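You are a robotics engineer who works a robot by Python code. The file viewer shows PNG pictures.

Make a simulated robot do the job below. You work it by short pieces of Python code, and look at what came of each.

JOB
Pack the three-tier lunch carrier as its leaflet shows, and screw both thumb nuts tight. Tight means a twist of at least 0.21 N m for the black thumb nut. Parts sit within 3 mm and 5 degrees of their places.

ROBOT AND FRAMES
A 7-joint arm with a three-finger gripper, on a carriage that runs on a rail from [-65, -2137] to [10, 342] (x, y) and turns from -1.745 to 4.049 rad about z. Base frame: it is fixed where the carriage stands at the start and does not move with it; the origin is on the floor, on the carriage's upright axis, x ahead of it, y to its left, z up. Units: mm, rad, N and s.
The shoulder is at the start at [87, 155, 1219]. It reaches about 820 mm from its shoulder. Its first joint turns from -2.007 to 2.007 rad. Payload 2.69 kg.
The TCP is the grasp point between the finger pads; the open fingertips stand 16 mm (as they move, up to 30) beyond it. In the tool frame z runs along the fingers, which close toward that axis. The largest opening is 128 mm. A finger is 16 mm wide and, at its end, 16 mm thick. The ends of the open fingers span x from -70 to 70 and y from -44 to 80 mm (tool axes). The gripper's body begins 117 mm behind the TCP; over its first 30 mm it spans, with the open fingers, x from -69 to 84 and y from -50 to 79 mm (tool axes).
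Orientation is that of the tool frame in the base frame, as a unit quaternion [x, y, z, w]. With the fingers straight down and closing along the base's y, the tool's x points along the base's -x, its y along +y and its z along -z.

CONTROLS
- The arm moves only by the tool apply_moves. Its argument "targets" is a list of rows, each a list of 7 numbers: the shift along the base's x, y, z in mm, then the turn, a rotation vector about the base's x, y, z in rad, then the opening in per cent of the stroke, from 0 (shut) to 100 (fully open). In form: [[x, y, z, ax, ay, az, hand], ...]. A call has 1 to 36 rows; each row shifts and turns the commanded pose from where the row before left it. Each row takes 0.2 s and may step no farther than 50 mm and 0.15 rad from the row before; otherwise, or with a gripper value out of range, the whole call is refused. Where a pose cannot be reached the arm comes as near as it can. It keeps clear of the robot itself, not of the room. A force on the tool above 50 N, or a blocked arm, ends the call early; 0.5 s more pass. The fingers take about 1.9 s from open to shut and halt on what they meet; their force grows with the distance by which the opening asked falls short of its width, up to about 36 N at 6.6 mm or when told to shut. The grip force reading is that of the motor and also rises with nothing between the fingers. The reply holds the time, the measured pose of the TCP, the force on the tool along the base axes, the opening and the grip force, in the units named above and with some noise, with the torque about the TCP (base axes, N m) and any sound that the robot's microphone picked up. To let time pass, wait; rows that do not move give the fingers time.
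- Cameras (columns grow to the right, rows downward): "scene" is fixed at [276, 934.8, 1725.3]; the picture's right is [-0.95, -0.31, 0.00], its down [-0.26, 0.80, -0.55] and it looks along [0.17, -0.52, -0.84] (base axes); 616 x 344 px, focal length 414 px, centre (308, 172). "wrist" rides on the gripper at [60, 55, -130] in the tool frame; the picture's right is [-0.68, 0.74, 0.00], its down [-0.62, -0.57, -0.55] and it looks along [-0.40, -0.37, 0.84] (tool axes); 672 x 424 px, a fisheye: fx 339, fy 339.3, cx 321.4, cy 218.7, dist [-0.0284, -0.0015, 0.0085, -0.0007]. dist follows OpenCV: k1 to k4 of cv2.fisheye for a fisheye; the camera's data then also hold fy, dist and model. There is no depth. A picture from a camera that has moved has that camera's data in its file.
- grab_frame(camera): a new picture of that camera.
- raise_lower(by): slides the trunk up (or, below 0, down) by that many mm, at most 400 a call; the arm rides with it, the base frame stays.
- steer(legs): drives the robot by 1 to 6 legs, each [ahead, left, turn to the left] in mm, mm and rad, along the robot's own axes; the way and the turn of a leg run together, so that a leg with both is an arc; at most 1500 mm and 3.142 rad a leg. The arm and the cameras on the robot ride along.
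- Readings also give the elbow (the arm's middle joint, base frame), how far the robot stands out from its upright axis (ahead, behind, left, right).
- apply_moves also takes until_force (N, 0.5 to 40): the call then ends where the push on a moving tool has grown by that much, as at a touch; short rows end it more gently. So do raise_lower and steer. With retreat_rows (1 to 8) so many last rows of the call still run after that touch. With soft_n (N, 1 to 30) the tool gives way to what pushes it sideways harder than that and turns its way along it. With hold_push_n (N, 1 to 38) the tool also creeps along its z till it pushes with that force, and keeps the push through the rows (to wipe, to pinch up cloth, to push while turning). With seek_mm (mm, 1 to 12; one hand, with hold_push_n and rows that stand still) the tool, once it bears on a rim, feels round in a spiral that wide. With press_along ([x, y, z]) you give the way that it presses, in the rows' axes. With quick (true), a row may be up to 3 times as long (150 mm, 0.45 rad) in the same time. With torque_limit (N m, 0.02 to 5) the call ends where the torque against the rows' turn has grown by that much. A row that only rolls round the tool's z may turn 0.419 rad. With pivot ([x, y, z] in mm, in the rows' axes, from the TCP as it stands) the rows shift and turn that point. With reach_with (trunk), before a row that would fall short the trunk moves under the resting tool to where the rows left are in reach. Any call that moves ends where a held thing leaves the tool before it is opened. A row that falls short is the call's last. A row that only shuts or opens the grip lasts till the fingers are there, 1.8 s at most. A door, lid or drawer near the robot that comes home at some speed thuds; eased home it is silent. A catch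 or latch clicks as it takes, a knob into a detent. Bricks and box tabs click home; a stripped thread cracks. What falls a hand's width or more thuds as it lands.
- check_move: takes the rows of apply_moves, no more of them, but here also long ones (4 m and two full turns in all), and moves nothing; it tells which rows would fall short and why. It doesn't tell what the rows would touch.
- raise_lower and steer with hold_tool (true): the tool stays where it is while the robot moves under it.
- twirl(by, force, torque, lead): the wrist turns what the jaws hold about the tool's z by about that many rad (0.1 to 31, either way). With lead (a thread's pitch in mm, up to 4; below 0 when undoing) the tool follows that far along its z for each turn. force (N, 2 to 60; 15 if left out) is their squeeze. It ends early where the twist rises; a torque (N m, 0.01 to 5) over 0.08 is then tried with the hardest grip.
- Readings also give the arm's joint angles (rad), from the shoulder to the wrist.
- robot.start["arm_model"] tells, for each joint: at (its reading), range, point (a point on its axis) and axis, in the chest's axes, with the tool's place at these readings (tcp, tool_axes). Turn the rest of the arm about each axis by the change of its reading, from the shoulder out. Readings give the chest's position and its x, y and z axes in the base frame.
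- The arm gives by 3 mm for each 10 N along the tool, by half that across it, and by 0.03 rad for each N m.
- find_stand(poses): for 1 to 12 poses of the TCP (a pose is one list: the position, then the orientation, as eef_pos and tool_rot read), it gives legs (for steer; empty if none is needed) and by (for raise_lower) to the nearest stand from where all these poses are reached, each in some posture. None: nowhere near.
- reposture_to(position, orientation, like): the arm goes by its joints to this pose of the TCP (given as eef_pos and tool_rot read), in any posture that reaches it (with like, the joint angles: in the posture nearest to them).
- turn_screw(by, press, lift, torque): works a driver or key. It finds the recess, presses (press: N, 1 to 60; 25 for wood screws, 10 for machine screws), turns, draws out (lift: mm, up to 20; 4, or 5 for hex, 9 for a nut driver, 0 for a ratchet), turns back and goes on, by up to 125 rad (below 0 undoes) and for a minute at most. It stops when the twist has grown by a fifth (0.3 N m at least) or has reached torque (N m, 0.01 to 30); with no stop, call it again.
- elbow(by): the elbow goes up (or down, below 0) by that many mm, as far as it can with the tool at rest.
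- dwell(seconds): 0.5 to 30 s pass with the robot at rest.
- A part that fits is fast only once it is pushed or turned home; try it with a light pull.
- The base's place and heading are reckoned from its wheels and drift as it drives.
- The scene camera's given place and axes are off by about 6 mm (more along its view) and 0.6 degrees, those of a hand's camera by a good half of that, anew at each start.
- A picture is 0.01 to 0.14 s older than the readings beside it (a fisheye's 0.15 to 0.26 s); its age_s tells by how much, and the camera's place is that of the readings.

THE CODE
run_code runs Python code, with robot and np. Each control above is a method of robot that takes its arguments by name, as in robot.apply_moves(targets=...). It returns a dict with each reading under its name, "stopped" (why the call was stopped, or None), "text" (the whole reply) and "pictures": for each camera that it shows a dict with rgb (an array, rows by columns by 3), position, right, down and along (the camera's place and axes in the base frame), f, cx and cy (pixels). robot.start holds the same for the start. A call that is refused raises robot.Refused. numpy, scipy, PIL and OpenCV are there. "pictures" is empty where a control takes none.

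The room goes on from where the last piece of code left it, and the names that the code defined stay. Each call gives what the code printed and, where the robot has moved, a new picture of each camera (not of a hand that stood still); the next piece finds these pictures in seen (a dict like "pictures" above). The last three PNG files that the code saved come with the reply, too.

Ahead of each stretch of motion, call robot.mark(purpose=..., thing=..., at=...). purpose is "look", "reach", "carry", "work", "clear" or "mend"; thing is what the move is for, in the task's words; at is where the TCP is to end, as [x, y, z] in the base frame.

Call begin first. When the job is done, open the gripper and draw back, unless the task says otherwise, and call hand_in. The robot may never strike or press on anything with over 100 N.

Request:
begin()

```text
The code runs in /workdir/runs/start0.
time_s: 0.0
eef_pos: [112.0, 472.1, 1173.9]
tool_rot: [-0.001, 1.0, 0.0, 0.0]
contact_force: [0.2, -0.1, 0.5]
moment: [-0.03, -0.03, -0.02]
gripper_width: 127.8
finger_force: 0.1
joint angles: [-1.396, -0.096, 0.194, 1.778, -0.393, 1.382, 1.101]
elbow: [90.5, 242.3, 1513.4]
trunk travel left (down, up): [-856.0, 134.0]
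robot x, y, heading: [-1.0, -2.4, -0.0]
stands out: [219.0, 219.0, 560.0, 2350.0]
chest position: [-0.7, 0.8, 1238.1]
chest axes: [[1.0, 0.0, 0.0], [0.0, 1.0, 0.0], [0.0, 0.0, 1.0]]
at 0 s; pictures: scene, wrist
```

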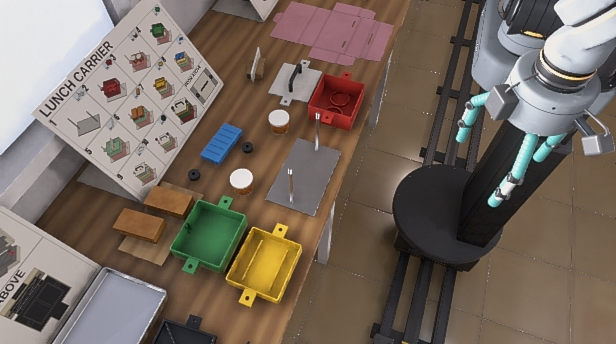

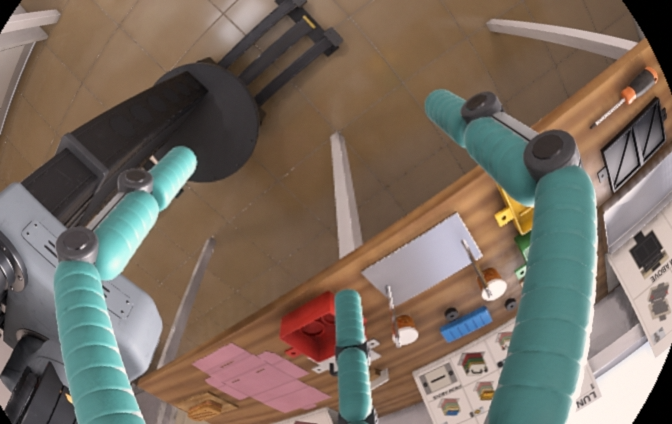

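```python
from PIL import Image
import cv2, json
print(robot.start.keys())
for k,v in robot.start.items():
    if k not in('pictures','text'): print(k,v)
P=robot.start['pictures']
for c in P:
    print(c,{k:v for k,v in P[c].items() if k!='rgb'})
def save(a,name,box=None,s=3):
    im=Image.fromarray(np.asarray(a).astype(np.uint8))
    if box: im=im.crop(box)
    im=im.resize((int(im.width*s),int(im.height*s)),Image.LANCZOS); im.save(name)
fr=[robot.grab_frame(camera='scene') for i in range(8)]
print(fr[0].keys())
sc=np.mean([f['pictures']['scene']['rgb'].astype(float) for f in fr],0)
save(sc,'a.png',(20,0,240,210),5)
save(sc,'b.png',(100,30,400,320),4)
```

```text
dict_keys(['stopped', 'text', 'time_s', 'eef_pos', 'tool_rot', 'contact_force', 'moment', 'gripper_width', 'finger_force', 'joint angles', 'elbow', 'trunk travel left (down, up)', 'robot x, y, heading', 'stands out', 'chest position', 'chest axes', 'pictures', 'arm_model'])
stopped None
time_s 0.0
eef_pos [112.0, 472.1, 1173.9]
tool_rot [-0.001, 1.0, 0.0, 0.0]
contact_force [0.2, -0.1, 0.5]
moment [-0.03, -0.03, -0.02]
gripper_width 127.8
finger_force 0.1
joint angles [-1.396, -0.096, 0.194, 1.778, -0.393, 1.382, 1.101]
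elbow [90.5, 242.3, 1513.4]
trunk travel left (down, up) [-856.0, 134.0]
robot x, y, heading [-1.0, -2.4, -0.0]
stands out [219.0, 219.0, 560.0, 2350.0]
chest position [-0.7, 0.8, 1238.1]
chest axes [[1.0, 0.0, 0.0], [0.0, 1.0, 0.0], [0.0, 0.0, 1.0]]
arm_model {'at': [-1.39626, -0.09687, 0.19373, 1.77849, -0.39218, 1.38213, 1.10078], 'range': [[-1.95477, 1.95477], [-2.35619, 2.35619], [-0.31416, 2.70526], [0.03491, 2.56563], [-2.86234, 2.86234], [-2.86234, 2.86234], [-3.00197, 3.00197]], 'point': [[60.0, 0.0, -100.0], [87.3, 154.6, -20.0], [87.3, 154.6, 0.0], [94.2, 244.1, 275.1], [100.6, 326.2, 278.2], [111.9, 471.7, 216.3], [111.9, 471.7, 146.3]], 'axis': [[0.0, 0.0, -1.0], [0.0, 0.0, -1.0], [-0.997, 0.0776, 0.0], [-0.997, 0.0776, 0.0], [0.0715, 0.9177, -0.3908], [-0.7721, 0.3921, -0.5001], [-0.0001, 0.0, -1.0]], 'slides': [False, False, False, False, False, False, False], 'tcp': [111.9, 471.7, -63.7], 'tool_axes': [[-1.0, 0.0, 0.0001], [0.0, 1.0, 0.0], [-0.0001, 0.0, -1.0]]}
scene {'position': array([ 276. ,  934.8, 1725.3]), 'right': array([-0.9512, -0.3085,  0.    ]), 'down': array([-0.2586,  0.7976, -0.545 ]), 'along': array([ 0.1681, -0.5184, -0.8384]), 'f': 414.0, 'cx': 308.0, 'cy': 172.0, 'age_s': 0.015}
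wrist {'position': array([  52.5,  525.7, 1303.3]), 'right': array([0.6764, 0.7366, 0.0008]), 'down': array([ 0.6152, -0.5655,  0.5493]), 'along': array([ 0.4051, -0.3711, -0.8356]), 'f': 339.0, 'cx': 321.4, 'cy': 218.7, 'fy': 339.3, 'dist': array([-0.0284, -0.0015,  0.0085, -0.0007]), 'model': 'fisheye', 'age_s': 0.173}
dict_keys(['stopped', 'text', 'taken', 'pictures'])
at 0 s; pictures: a.png, b.png
```

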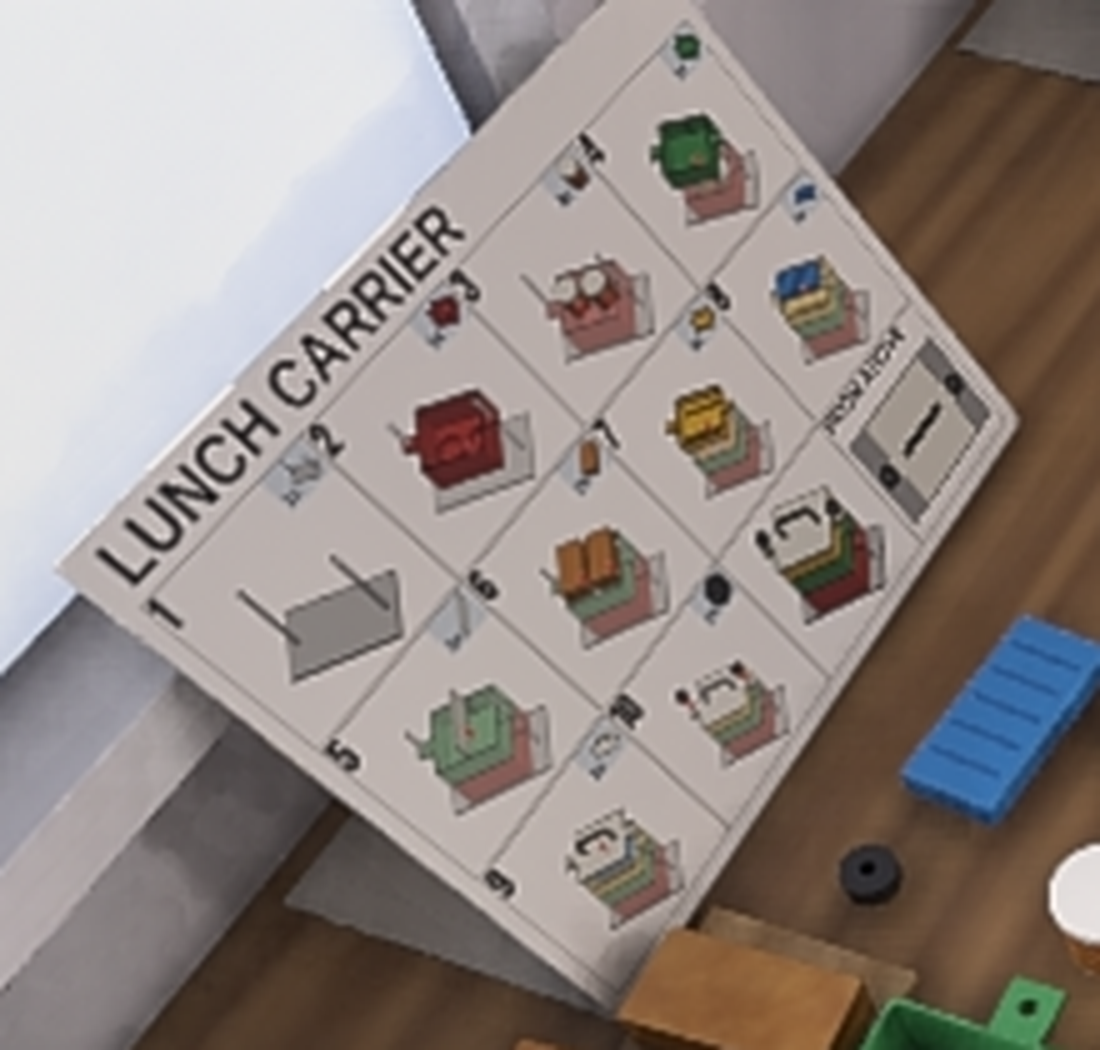

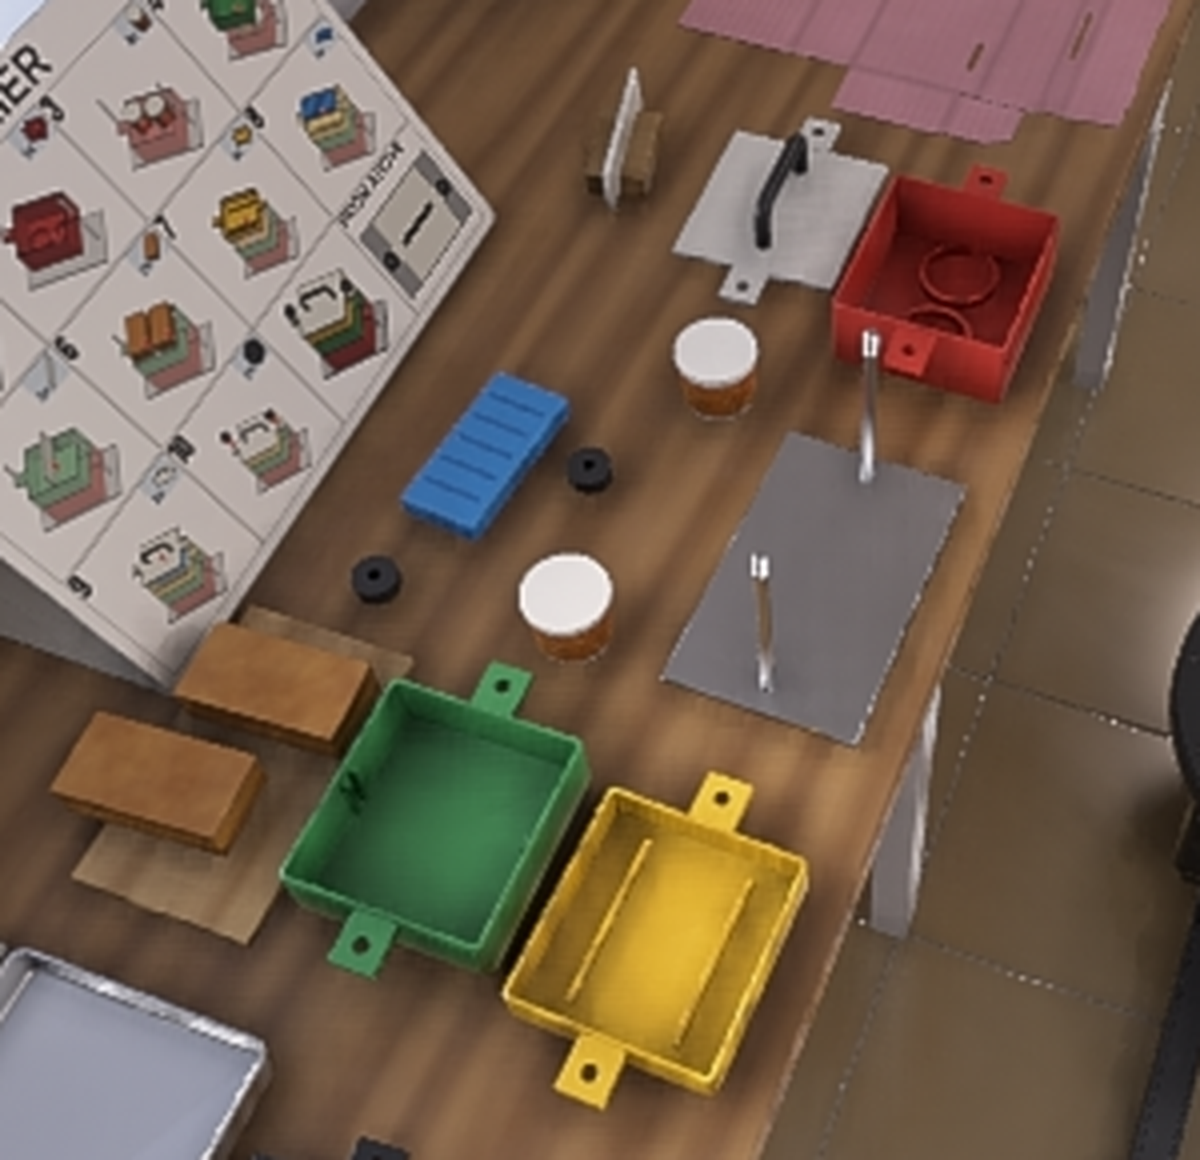

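```python
def avg(cam,n=8):
    fr=[robot.grab_frame(camera=cam)['pictures'][cam] for i in range(n)]
    p=dict(fr[-1]); p['rgb']=np.mean([f['rgb'].astype(float) for f in fr],0)
    for k in ('position','right','down','along'): p[k]=np.mean([f[k] for f in fr],0)
    return p
S0=avg('scene',16); W0=avg('wrist',16)
src=np.float32([[20+55/5,567/5],[20+665/5,-45/5],[20+1020/5,418/5],[20+615/5,1015/5]])-0.5
dst=np.float32([[0,0],[1500,0],[1500,1100],[0,1100]])
H=cv2.getPerspectiveTransform(src,dst)
save(np.clip(cv2.warpPerspective(S0['rgb'],H,(1500,1100),flags=cv2.INTER_LANCZOS4),0,255),'a.png',s=1)
save(W0['rgb'],'b.png',(260,180,560,424),4)
save(S0['rgb'],'c.png',None,2.5)
```

```text
at 0 s; pictures: a.png, b.png, c.png
```

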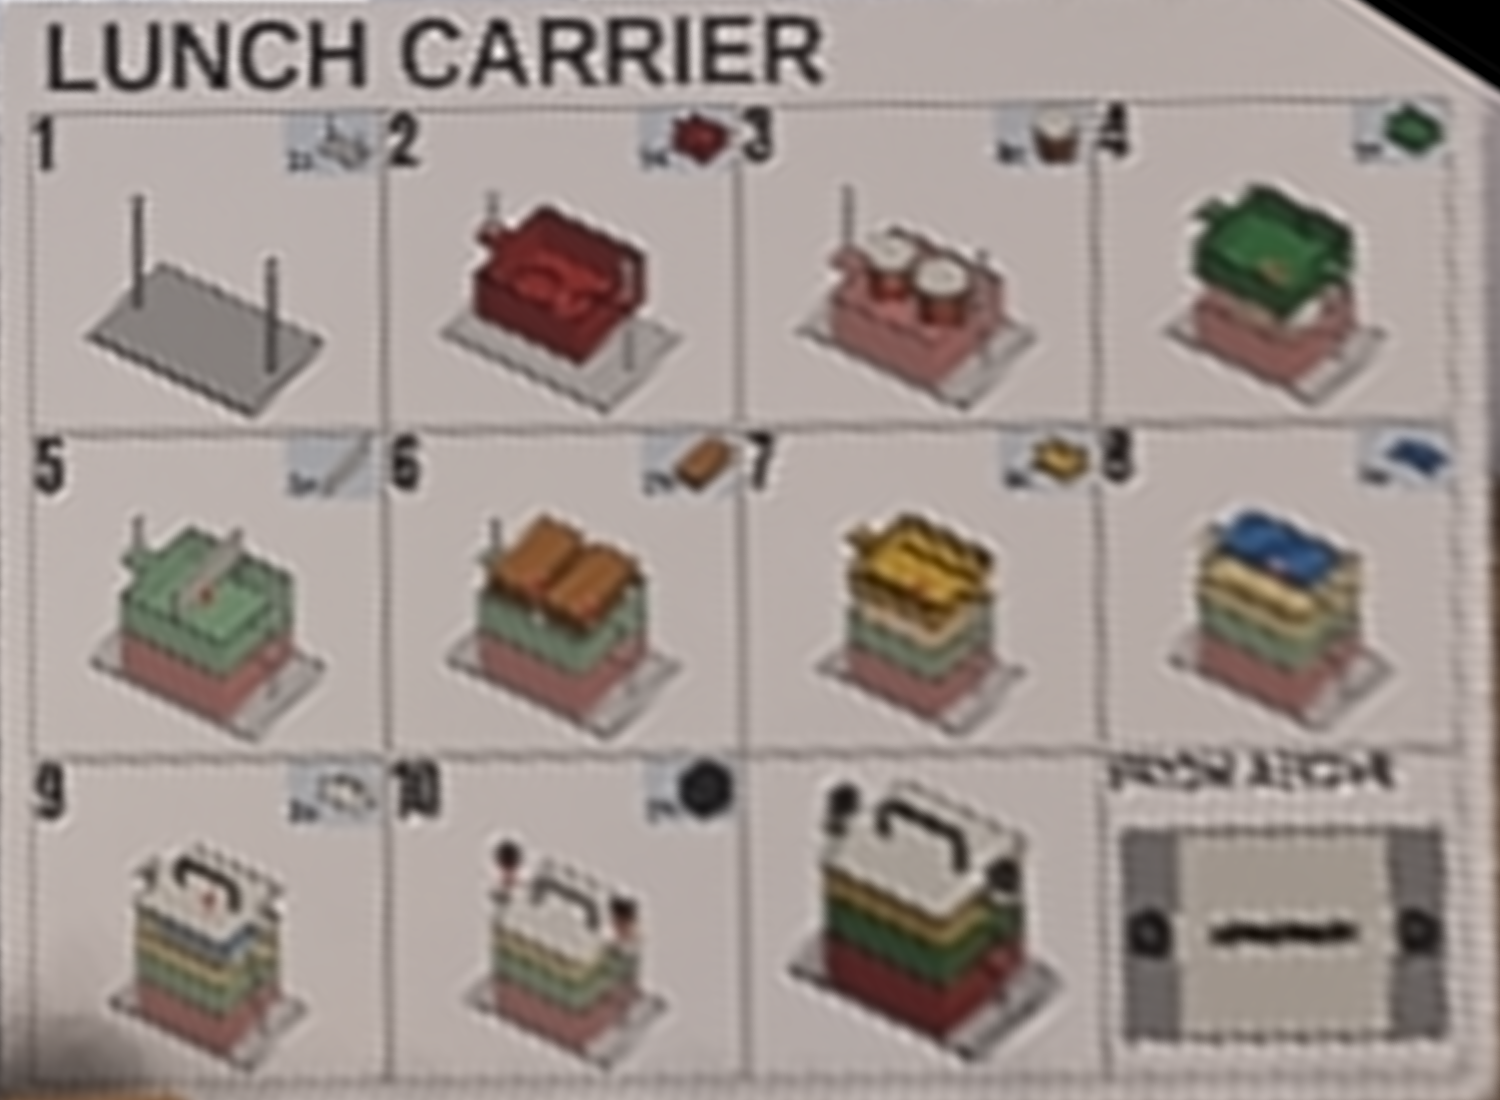

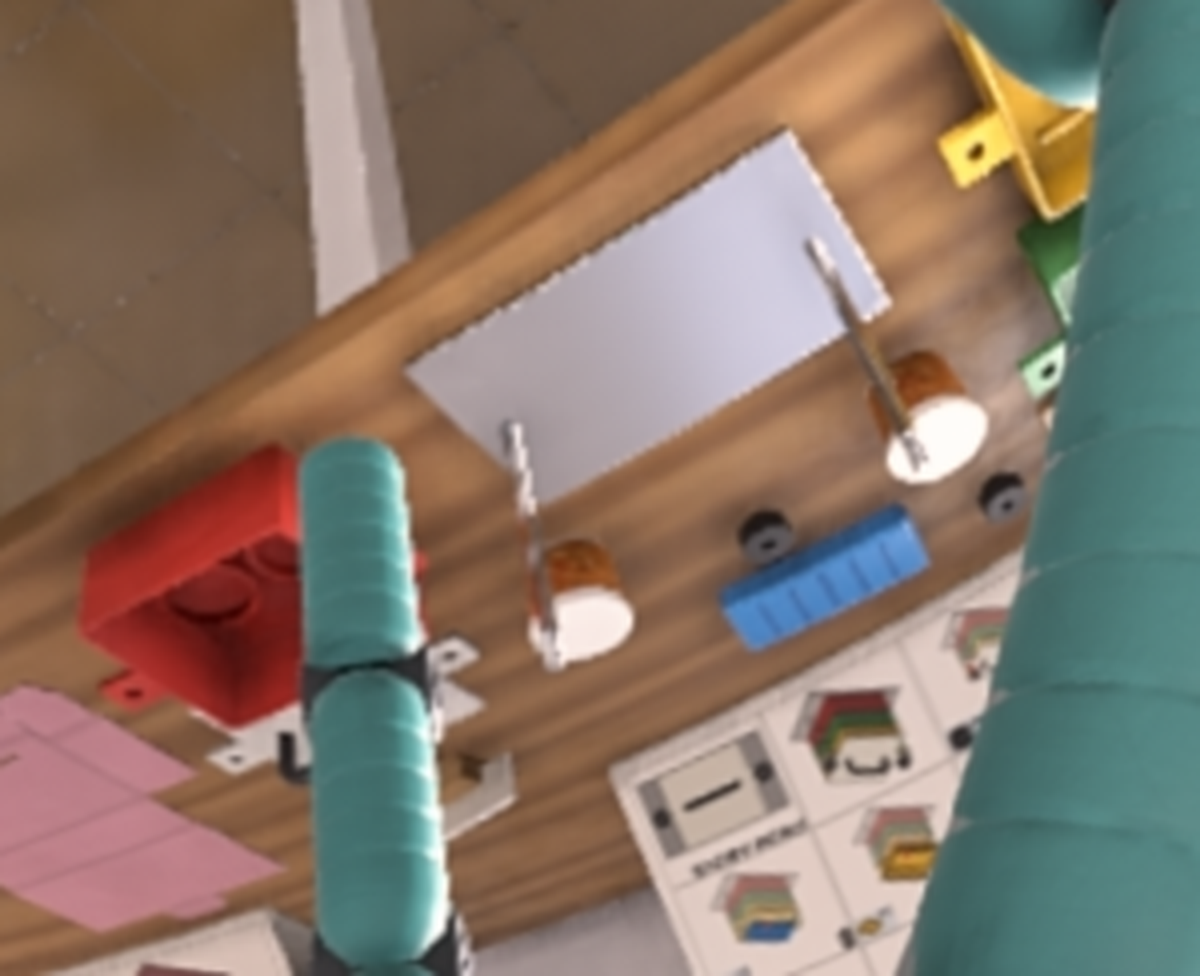

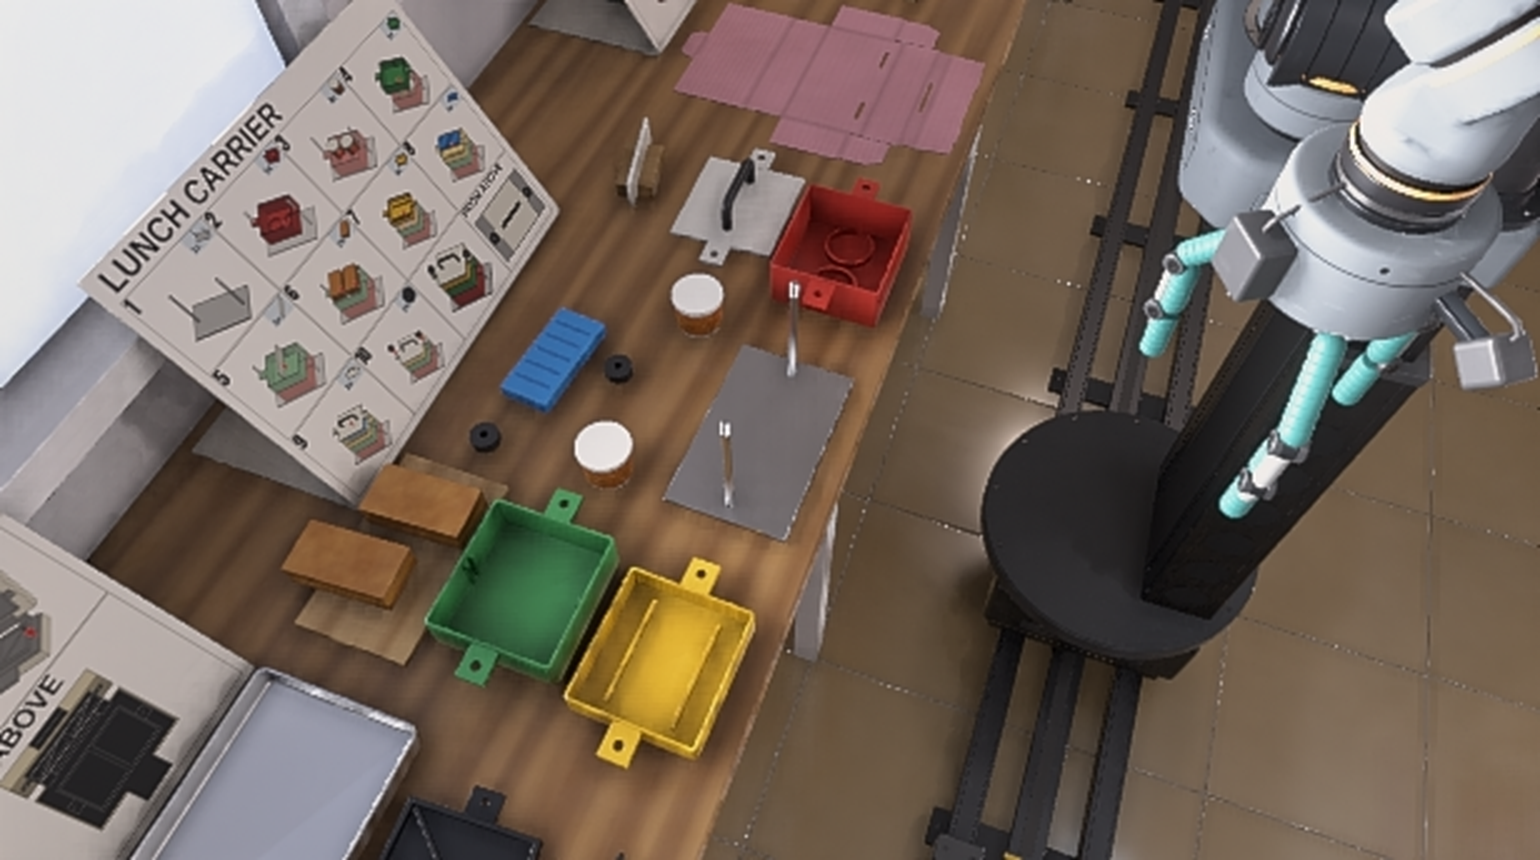

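```python
from scipy.spatial.transform import Rotation as Rot
from scipy.optimize import least_squares
from PIL import ImageDraw
np.set_printoptions(precision=2,suppress=True,linewidth=150)
def Rc(p): return np.array([p['right'],p['down'],p['along']]).T
def ray(p,uv):
    uv=np.atleast_2d(np.array(uv,float))
    x=(uv[:,0]-p['cx'])/p['f']; y=(uv[:,1]-p['cy'])/p.get('fy',p['f'])
    if p.get('model')=='fisheye':
        rd=np.hypot(x,y)+1e-12; th=rd.copy(); k=p['dist']
        for i in range(20): th=rd/(1+k[0]*th**2+k[1]*th**4+k[2]*th**6+k[3]*th**8)
        d=np.stack([x/rd*np.sin(th),y/rd*np.sin(th),np.cos(th)],1)
    else:
        d=np.stack([x,y,np.ones_like(x)],1); d/=np.linalg.norm(d,axis=1)[:,None]
    return d@Rc(p).T
def proj(p,X):
    X=np.array(X,float); sh=X.shape[:-1]; X=X.reshape(-1,3)
    c=(X-p['position'])@Rc(p)
    if p.get('model')=='fisheye':
        r=np.hypot(c[:,0],c[:,1])+1e-12; th=np.arctan2(r,c[:,2]); k=p['dist']
        rd=th*(1+k[0]*th**2+k[1]*th**4+k[2]*th**6+k[3]*th**8)
        x=c[:,0]/r*rd; y=c[:,1]/r*rd
    else: x=c[:,0]/c[:,2]; y=c[:,1]/c[:,2]
    return np.stack([p['cx']+p['f']*x,p['cy']+p.get('fy',p['f'])*y],1).reshape(sh+(2,))
def onz(p,uv,z):
    d=ray(p,uv); t=(z-p['position'][2])/d[:,2]
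    return np.squeeze(p['position']+d*t[:,None])
def tri(obs):
    A=np.zeros((3,3));b=np.zeros(3)
    for p,uv in obs:
        d=ray(p,uv)[0]; M=np.eye(3)-np.outer(d,d); A+=M; b+=M@p['position']
    X=np.linalg.solve(A,b)
    return X,np.array([proj(p,X)-uv for p,uv in obs]).ravel()
sb=lambda u,v:(100+u/4-0.5,30+v/4-0.5)
wb=lambda u,v:(260+u/4-0.5,180+v/4-0.5)
pts0={'pl_near-':((966,486),(404,371)),'pl_near+':((856,745),(790,128)),'pl_far+':((663,679),(891,303)),
'rod-b':((866,478),(511,426)),'rod+b':((766,686),(815,242)),'rod-t':((871,334),(554,664)),'rod+t':((759,558),(919,462)),
'cup1':((716,351),(582,624)),'cup2':((566,593),(936,438)),'nut1':((589,464),(768,542)),'nut2':((375,574),(1006,502)),
'year-':((721,798),(977,151)),'gear-':((502,686),(1048,371)),'rear-':((986,180),(133,693)),'lid+':((742,286),(452,656)),'lid-':((819,131),(236,759)),
'red_nc-':((1060,217),(80,628)),'red_fc-':((895,175),(236,728)),'ice_f-':((503,372),(752,651)),'ice_f+':((402,497),(930,562))}
for k,(a,b) in pts0.items(): print(k,*tri([(S0,sb(*a)),(W0,wb(*b))]))
```

```text
pl_near- [389.03 311.78 867.35] [ 0.03 -1.85  1.1  -2.45]
pl_near+ [402.73 506.37 860.22] [-0.53 -2.3   0.84 -3.24]
pl_far+ [526.29 498.64 858.4 ] [-0.32 -2.34  0.94 -2.89]
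rod-b [452.05 324.9  865.72] [ 0.04 -1.66  0.95 -2.09]
rod+b [465.27 485.55 859.25] [-0.31 -1.95  0.79 -2.56]
rod-t [ 451.65  322.74 1000.93] [ 0.18 -1.23  0.87 -1.55]
rod+t [464.7  482.91 993.69] [-0.12 -1.94  0.99 -2.62]
cup1 [568.2  282.46 898.74] [ 0.11 -0.97  0.58 -1.07]
cup2 [591.1  481.17 893.34] [-0.11 -1.5   0.65 -1.73]
nut1 [624.17 373.18 868.78] [ 0.02 -1.1   0.55 -1.2 ]
nut2 [719.72 489.84 864.59] [-0.07 -1.22  0.5  -1.25]
year- [463.31 568.34 873.31] [-0.56 -2.31  0.76 -3.04]
gear- [604.8  546.65 886.57] [-0.26 -2.04  0.77 -2.33]
rear- [437.57  95.68 916.12] [ 0.18 -0.53  0.41 -0.53]
lid+ [583.61 193.47 863.79] [ 0.16 -0.95  0.6  -0.99]
lid- [579.64  33.6  866.91] [ 0.14 -0.45  0.31 -0.4 ]
red_nc- [380.3  118.64 918.97] [ 0.07 -0.17  0.14 -0.14]
red_fc- [499.24 108.51 913.79] [ 0.12 -0.4   0.29 -0.38]
ice_f- [707.48 320.89 871.07] [ 0.08 -1.24  0.64 -1.26]
ice_f+ [727.97 433.67 867.08] [-0.01 -0.92  0.41 -0.92]
at 0 s; pictures: none, as the robot has not moved
```

```python
def ortho(p,x0,x1,y0,y1,z,s=2,name=None,grid=50):
    # picture: up = +x, left = +y
    xs=np.arange(x1,x0,-1/s); ys=np.arange(y1,y0,-1/s)
    Y,X=np.meshgrid(ys,xs); uv=proj(p,np.stack([X,Y,np.full_like(X,z)],-1)).astype(np.float32)
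    im=np.clip(cv2.remap(np.asarray(p['rgb'],np.float32),uv[...,0],uv[...,1],cv2.INTER_CUBIC),0,255)
    if name:
        I=Image.fromarray(im.astype(np.uint8)); d=ImageDraw.Draw(I)
        if grid:
            gx=np.arange(np.ceil(x0/grid)*grid,x1,grid); gy=np.arange(np.ceil(y0/grid)*grid,y1,grid)
            for x in gx:
                d.text((2,(x1-x)*s-5),'%d'%x,fill=(0,255,255))
                for y in gy:
                    u,v=(y1-y)*s,(x1-x)*s; d.line([u-2,v,u+2,v],fill=(0,255,255)); d.line([u,v-2,u,v+2],fill=(0,255,255))
            for y in gy: d.text(((y1-y)*s-8,2),'%d'%y,fill=(0,255,255))
        I.save(name)
    return im
ortho(S0,350,900,0,800,870,2,'a.png');
q=[0,1,0,0]
for nm,ps in dict(red=[[440,180,900]],base=[[460,405,1080]],bread=[[770,630,880]],bread1=[[720,560,880]],div=[[700,130,880]],nut=[[720,490,870]],yel=[[470,650,870]],gr=[[610,630,880]],
   all=[[440,180,900],[460,405,1080],[470,650,870],[610,630,880],[720,490,870],[580,110,890],[700,130,880]]).items():
    r=robot.find_stand(poses=[p+q for p in ps]); print(nm,r['text'])
```

```text
red legs: []
by: 0.0
base legs: [[2.3, 74.9, 0.0]]
by: 0.0
bread legs: None
by: None
bread1 legs: None
by: None
div legs: None
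by: None
nut legs: None
by: None
yel legs: [[8.9, 290.6, 0.0]]
by: 0.0
gr legs: [[10.4, 339.4, 0.0], [0.0, 0.0, -0.524]]
by: 0.0
all legs: None
by: None
at 0 s; pictures: scene, wrist, a.png
```

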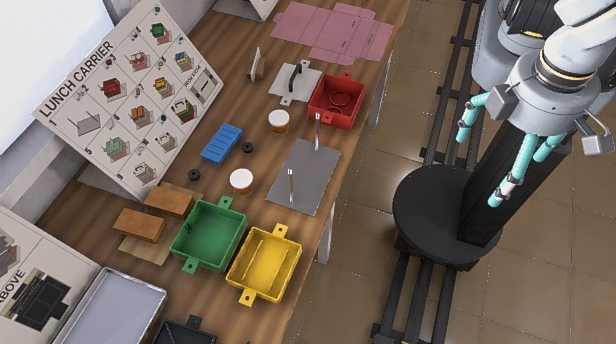

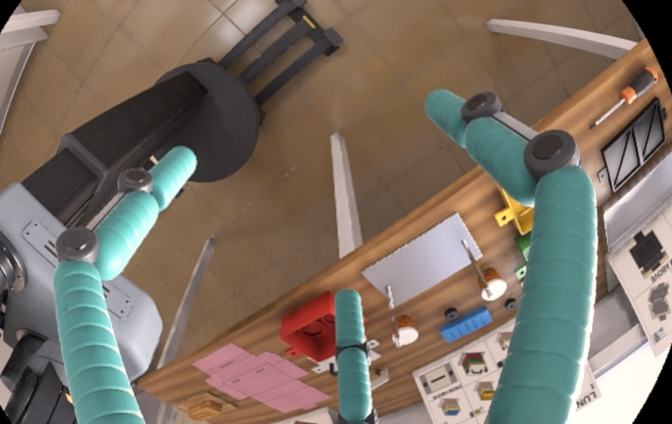

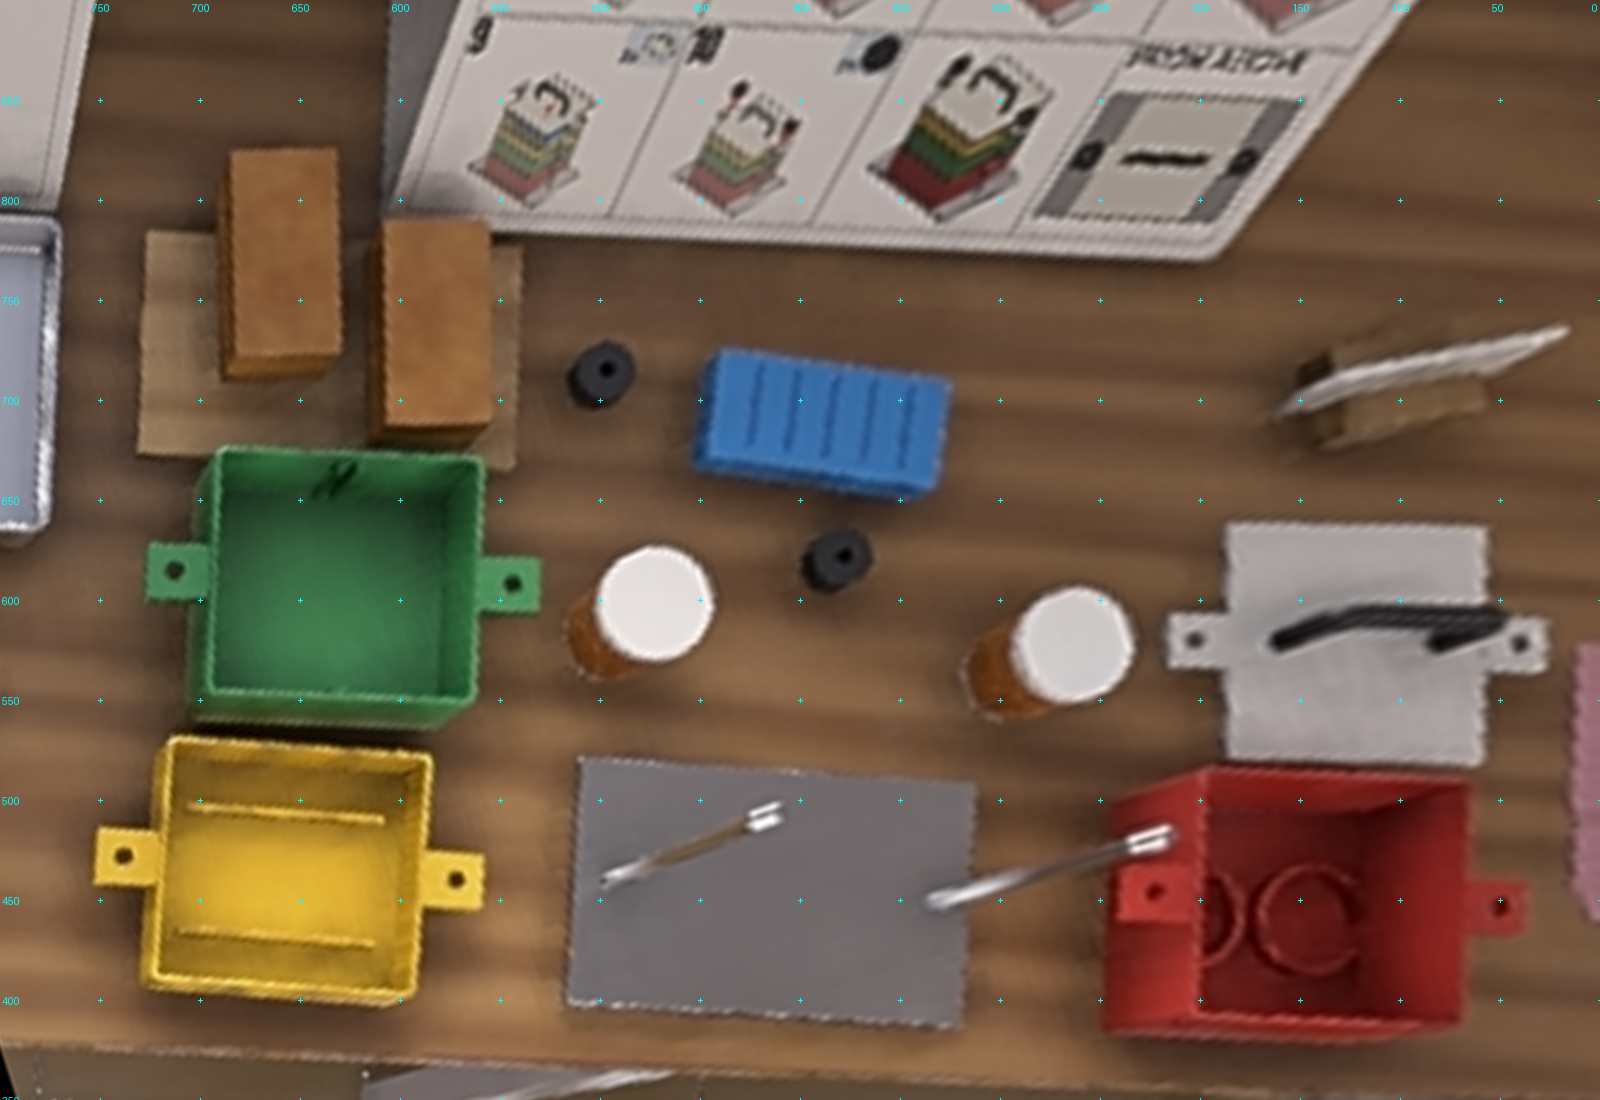

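```python
save(S0['rgb'],'a.png',(440,30,616,220),6)
save(W0['rgb'],'b.png',None,2.2)
AM=robot.start['arm_model']
def fk(qj,full=False):
    R=np.eye(3);t=np.zeros(3);pts=[]
    for i in range(7):
        a=np.array(AM['axis'][i]);a=a/np.linalg.norm(a);p=np.array(AM['point'][i])
        pts.append(R@p+t)
        Ri=Rot.from_rotvec(a*(qj[i]-AM['at'][i])).as_matrix()
        t=R@(p-Ri@p)+t;R=R@Ri
    T=R@np.array(AM['tcp'])+t; Rt=R@np.array(AM['tool_axes']).T
    return (T,Rt,np.array(pts)) if full else (T,Rt)
p0=np.array(robot.start['eef_pos'])
for x in (600,660,700,720,735,750):
  for z in (880,960):
    r=robot.check_move(targets=[[350,-200,0,0,0,-0.5,100],list(np.array([x,0,z])-p0-[350,-200,0])+[0,0,-0.5,100]])
    print(x,z,r['text'].replace('\n',' | '))
print(r.keys())
```

```text
600 880 every row is in reach
600 960 every row is in reach
660 880 every row is in reach
660 960 every row is in reach
700 880 every row is in reach
700 960 every row is in reach
720 880 every row is in reach
720 960 every row is in reach
735 880 every row is in reach
735 960 every row is in reach
750 880 would fall short: row 2 (row 2: the arm can't take that pose from this posture; short by 14.0 mm and 0.017 rad; no clear posture reaches the last pose from here; it does with the tool turned by [0.14, -0.227, 0.0] rad about the base axes; with reach_with the robot looks for a place from which the rows are in reach)
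750 960 would fall short: row 2 (row 2: the arm is stretched; short by 8.0 mm and 0.0 rad; no clear posture reaches the last pose from here; it does with the tool turned by [0.14, -0.227, 0.0] rad about the base axes; with reach_with the robot looks for a place from which the rows are in reach)
dict_keys(['stopped', 'text', 'would fall short', 'pictures'])
at 0 s; pictures: scene, wrist, a.png, b.png
```

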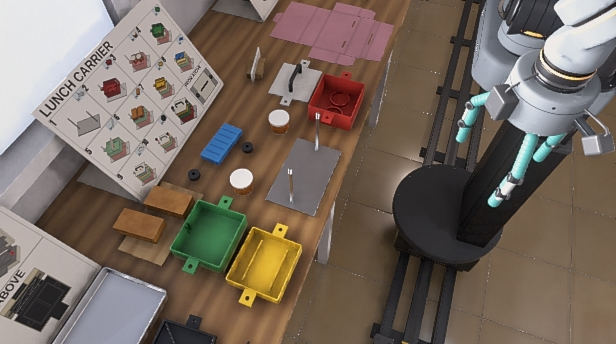

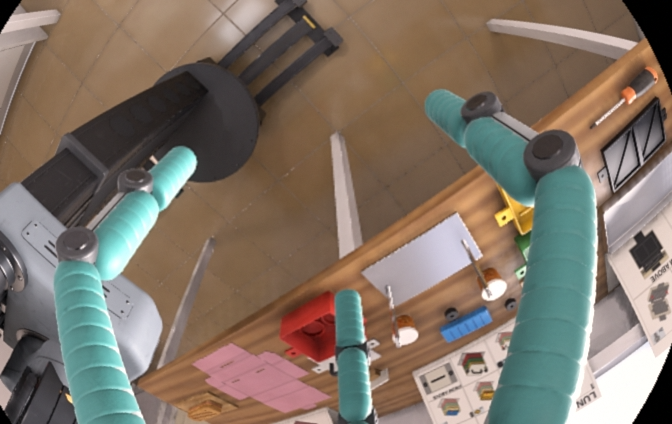

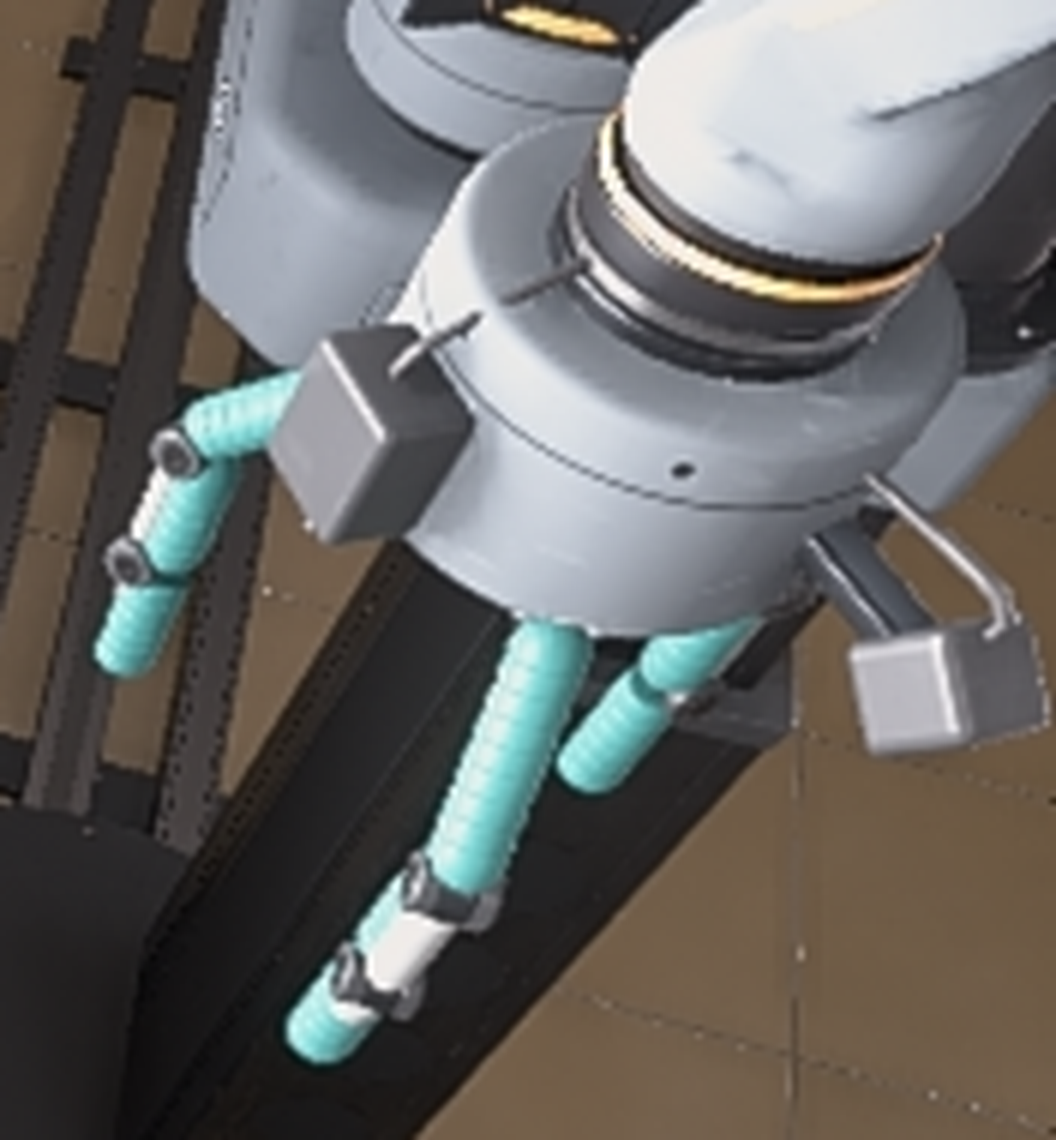

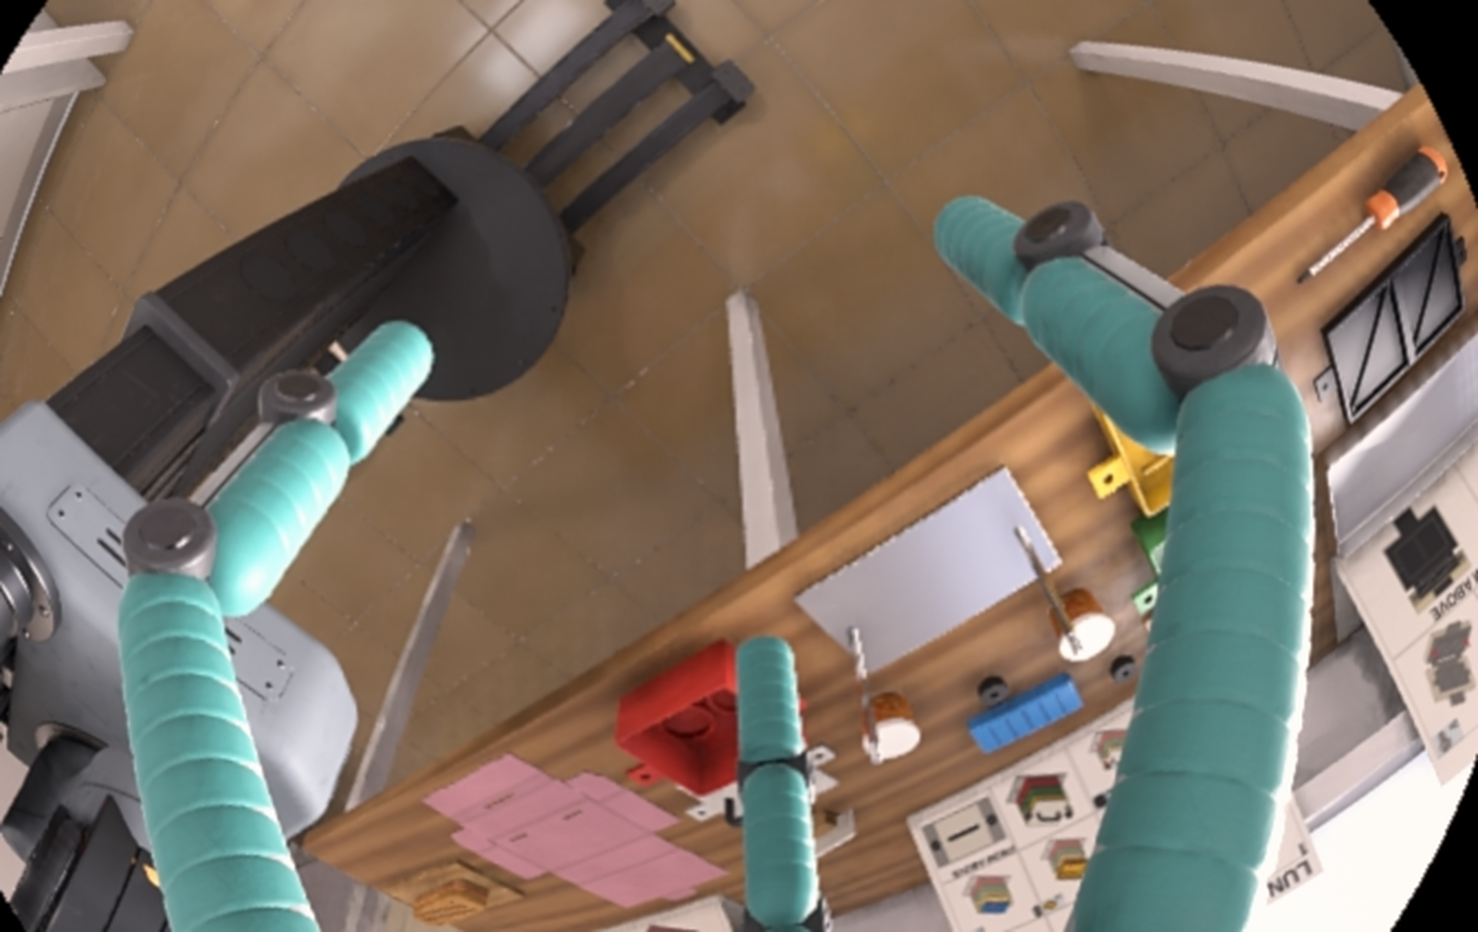

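```python
from scipy.spatial.transform import Slerp
from scipy.ndimage import gaussian_filter1d, map_coordinates, gaussian_filter
R0=Rot.from_quat([0,1,0,0])
def RY(psi): return Rot.from_euler('z',psi,degrees=True)*R0
ST=dict(p=np.array(robot.start['eef_pos']),R=R0,g=100.,last=robot.start)
def yaw_tilt(R):
    D=R*R0.inv(); e=D.as_euler('zyx',degrees=True); return e
def show(r):
    ST['last']=r
    print('t',r['time_s'],'pos',r['eef_pos'],'cmd',ST['p'],'yaw,ry,rx',yaw_tilt(Rot.from_quat(r['tool_rot'])),'F',r['contact_force'],'M',r['moment'],'w',r['gripper_width'],'ff',r['finger_force'],'stop',r['stopped'])
    known=('time_s','eef_pos','tool_rot','contact_force','moment','gripper_width','finger_force','elbow','trunk travel','robot x','stands out','chest')
    for l in r['text'].split('\n'):
        if not l.startswith(known): print('   ',l)
def sync(r=None):
    r=r or ST['last']; ST['p']=np.array(r['eef_pos'],float); ST['R']=Rot.from_quat(r['tool_rot'])
def plan(wps,v=40,w=0.13,blend=25,gstep=12):
    # wps: (pos,R or None,grip or None); corners rounded, ends eased
    Ps=[ST['p']];Rs=[ST['R']];Gs=[ST['g']]
    for p,R,g in wps:
        Ps.append(np.array(p,float));Rs.append(Rs[-1] if R is None else R);Gs.append(Gs[-1] if g is None else g)
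    d=[max(np.linalg.norm(Ps[i+1]-Ps[i])/v,(Rs[i+1]*Rs[i].inv()).magnitude()/w,abs(Gs[i+1]-Gs[i])/gstep,1e-3) for i in range(len(wps))]
    s=np.r_[0,np.cumsum(d)];Ps=np.array(Ps);sl=Slerp(s,Rot.concatenate(Rs))
    lin=lambda u:np.array([np.interp(u,s,Ps[:,k]) for k in range(3)])
    def pos(u):
        for i in range(1,len(s)-1):
            b=min(blend/v,d[i-1]/2,d[i]/2)
            if abs(u-s[i])<b:
                t=(u-s[i]+b)/(2*b); return (1-t)**2*lin(s[i]-b)+2*t*(1-t)*Ps[i]+t*t*lin(s[i]+b)
        return lin(u)
    n=1
    while True:
        wt=np.array([min(1,(i+1)/2.5,(n-i)/3) for i in range(n)])
        if wt.sum()>=s[-1]: break
        n+=1
    us=np.minimum(np.cumsum(wt)/wt.sum()*s[-1],s[-1]);rows=[];pp,Rp=Ps[0],Rs[0]
    for u in us:
        p=pos(u);R=sl(u); rows.append([*(p-pp),*(R*Rp.inv()).as_rotvec(),float(np.interp(u,s,Gs))]);pp,Rp=p,R
    return [[float(x) for x in r] for r in rows],Ps[-1],Rs[-1],Gs[-1]
def go(wps,v=40,w=0.13,blend=25,still=0,gstep=12,chk=True,**kw):
    rows,p,R,g=plan(wps,v,w,blend,gstep); rows+=[[0,0,0,0,0,0,float(g)]]*still
    assert len(rows)<=36,len(rows)
    if chk:
        c=robot.check_move(targets=rows)
        if c['would fall short']: print('NOT MOVED',c['text']); raise RuntimeError('reach')
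    r=robot.apply_moves(targets=rows,**kw)
    ST.update(p=p,R=R,g=g)
    if r['stopped'] or 'soft_n' in kw or 'hold_push_n' in kw: sync(r)
    show(r); return r
def grip(g,still=1):
    r=robot.apply_moves(targets=[[0,0,0,0,0,0,float(g)]]*(1+still)); ST['g']=g; show(r); return r
V={'S0':S0,'W0':W0}
W0['tcp']=np.array(robot.start['eef_pos']);W0['Rt']=Rot.from_quat(robot.start['tool_rot'])
def snap(n,k=8):
    W=avg('wrist',k);S=avg('scene',k);W['tcp']=np.array(ST['last']['eef_pos']);W['Rt']=Rot.from_quat(ST['last']['tool_rot']);W['w']=ST['last']['gripper_width'];W['q']=ST['last']['joint angles']
    V['W'+n]=W;V['S'+n]=S;return W,S
robot.mark(purpose='reach',thing='red tier',at=[382,182,925])
r=go([([330,420,1120],RY(26),100)],still=1)
snap('1')
r=robot.steer(legs=[[10.4,343,0]],hold_tool=True); show(r); print(r['text'])
W,S=snap('2')
save(V['W1']['rgb'],'a.png',None,2.2);save(W['rgb'],'b.png',None,2.2)
```

```text
Traceback (most recent call last):
  File "code6", line 57, in <module>
    r=go([([330,420,1120],RY(26),100)],still=1)
  File "code6", line 44, in go
    if c['would fall short']: print('NOT MOVED',c['text']); raise RuntimeError('reach')
       ~^^^^^^^^^^^^^^^^^^^^
KeyError: 'would fall short'
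at 0 s; pictures: scene, wrist
```

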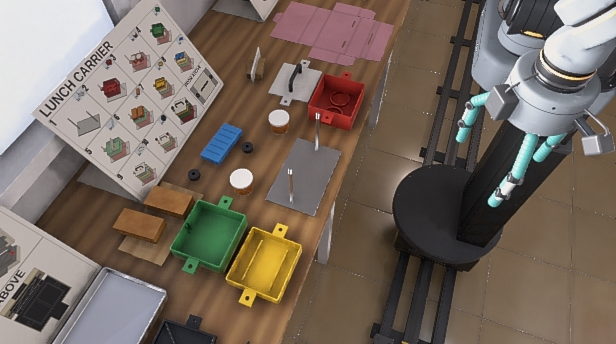

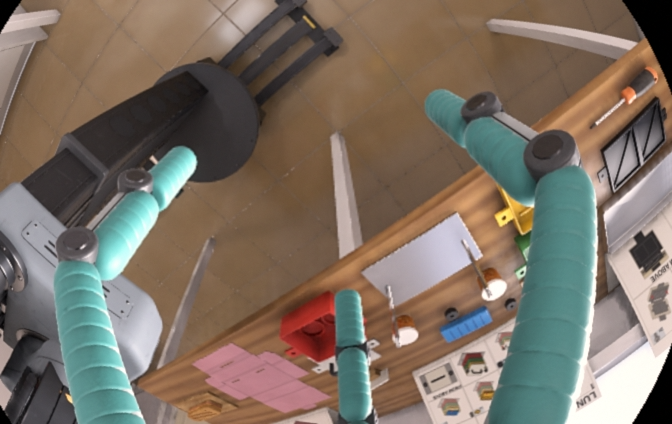

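```python
def go(wps,v=40,w=0.13,blend=25,still=0,gstep=12,chk=True,**kw):
    rows,p,R,g=plan(wps,v,w,blend,gstep); rows+=[[0,0,0,0,0,0,float(g)]]*still
    assert len(rows)<=36,len(rows)
    if chk:
        c=robot.check_move(targets=rows)
        if c.get('would fall short'): print('NOT MOVED',c['text']); raise RuntimeError('reach')
    r=robot.apply_moves(targets=rows,**kw)
    ST.update(p=p,R=R,g=g)
    if r['stopped'] or 'soft_n' in kw or 'hold_push_n' in kw: sync(r)
    show(r); return r
robot.mark(purpose='reach',thing='red tier',at=[382,182,925])
r=go([([375,440,1110],RY(26),100)],still=1)
snap('1')
r=robot.steer(legs=[[10.4,343,0]],hold_tool=True); show(r); print(r['text'])
W,S=snap('2')
save(V['W1']['rgb'],'a.png',None,2.2);save(W['rgb'],'b.png',None,2.2)
```

```text
t 2.5 pos [374.2, 438.8, 1110.6] cmd [ 375.  440. 1110.] yaw,ry,rx [26.13  0.03  0.11] F [-1.0, -0.1, -0.3] M [0.0, -0.01, -0.04] w 127.8 ff 0.1 stop None
    joint angles: [-0.897, -0.072, 0.478, 1.62, -0.337, 1.225, 0.175]
    joints allow a turn about the tool's z of: [2.967, -3.316]
t 9.7 pos [374.3, 438.3, 1110.6] cmd [ 375.  440. 1110.] yaw,ry,rx [25.88  0.   -0.  ] F [0.6, -0.8, -0.9] M [0.02, -0.01, 0.02] w 127.8 ff 0.1 stop None
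    joint angles: [-0.333, 0.037, -0.223, 2.56, -0.248, 0.939, -0.408]
time_s: 9.7
eef_pos: [374.3, 438.3, 1110.6]
tool_rot: [-0.224, 0.975, 0.0, 0.0]
contact_force: [0.6, -0.8, -0.9]
moment: [0.02, -0.01, 0.02]
gripper_width: 127.8
finger_force: 0.1
joint angles: [-0.333, 0.037, -0.223, 2.56, -0.248, 0.939, -0.408]
elbow: [186.7, 379.7, 1524.3]
trunk travel left (down, up): [-856.0, 134.0]
robot x, y, heading: [13.0, 343.1, -0.005]
stands out: [453.0, 219.0, 258.0, 2689.0]
chest position: [9.2, 339.9, 1239.4]
chest axes: [[1.0, -0.003, 0.0], [0.003, 1.0, -0.0004], [0.0, 0.0004, 1.0]]
at 10 s; pictures: scene, wrist, a.png, b.png
```

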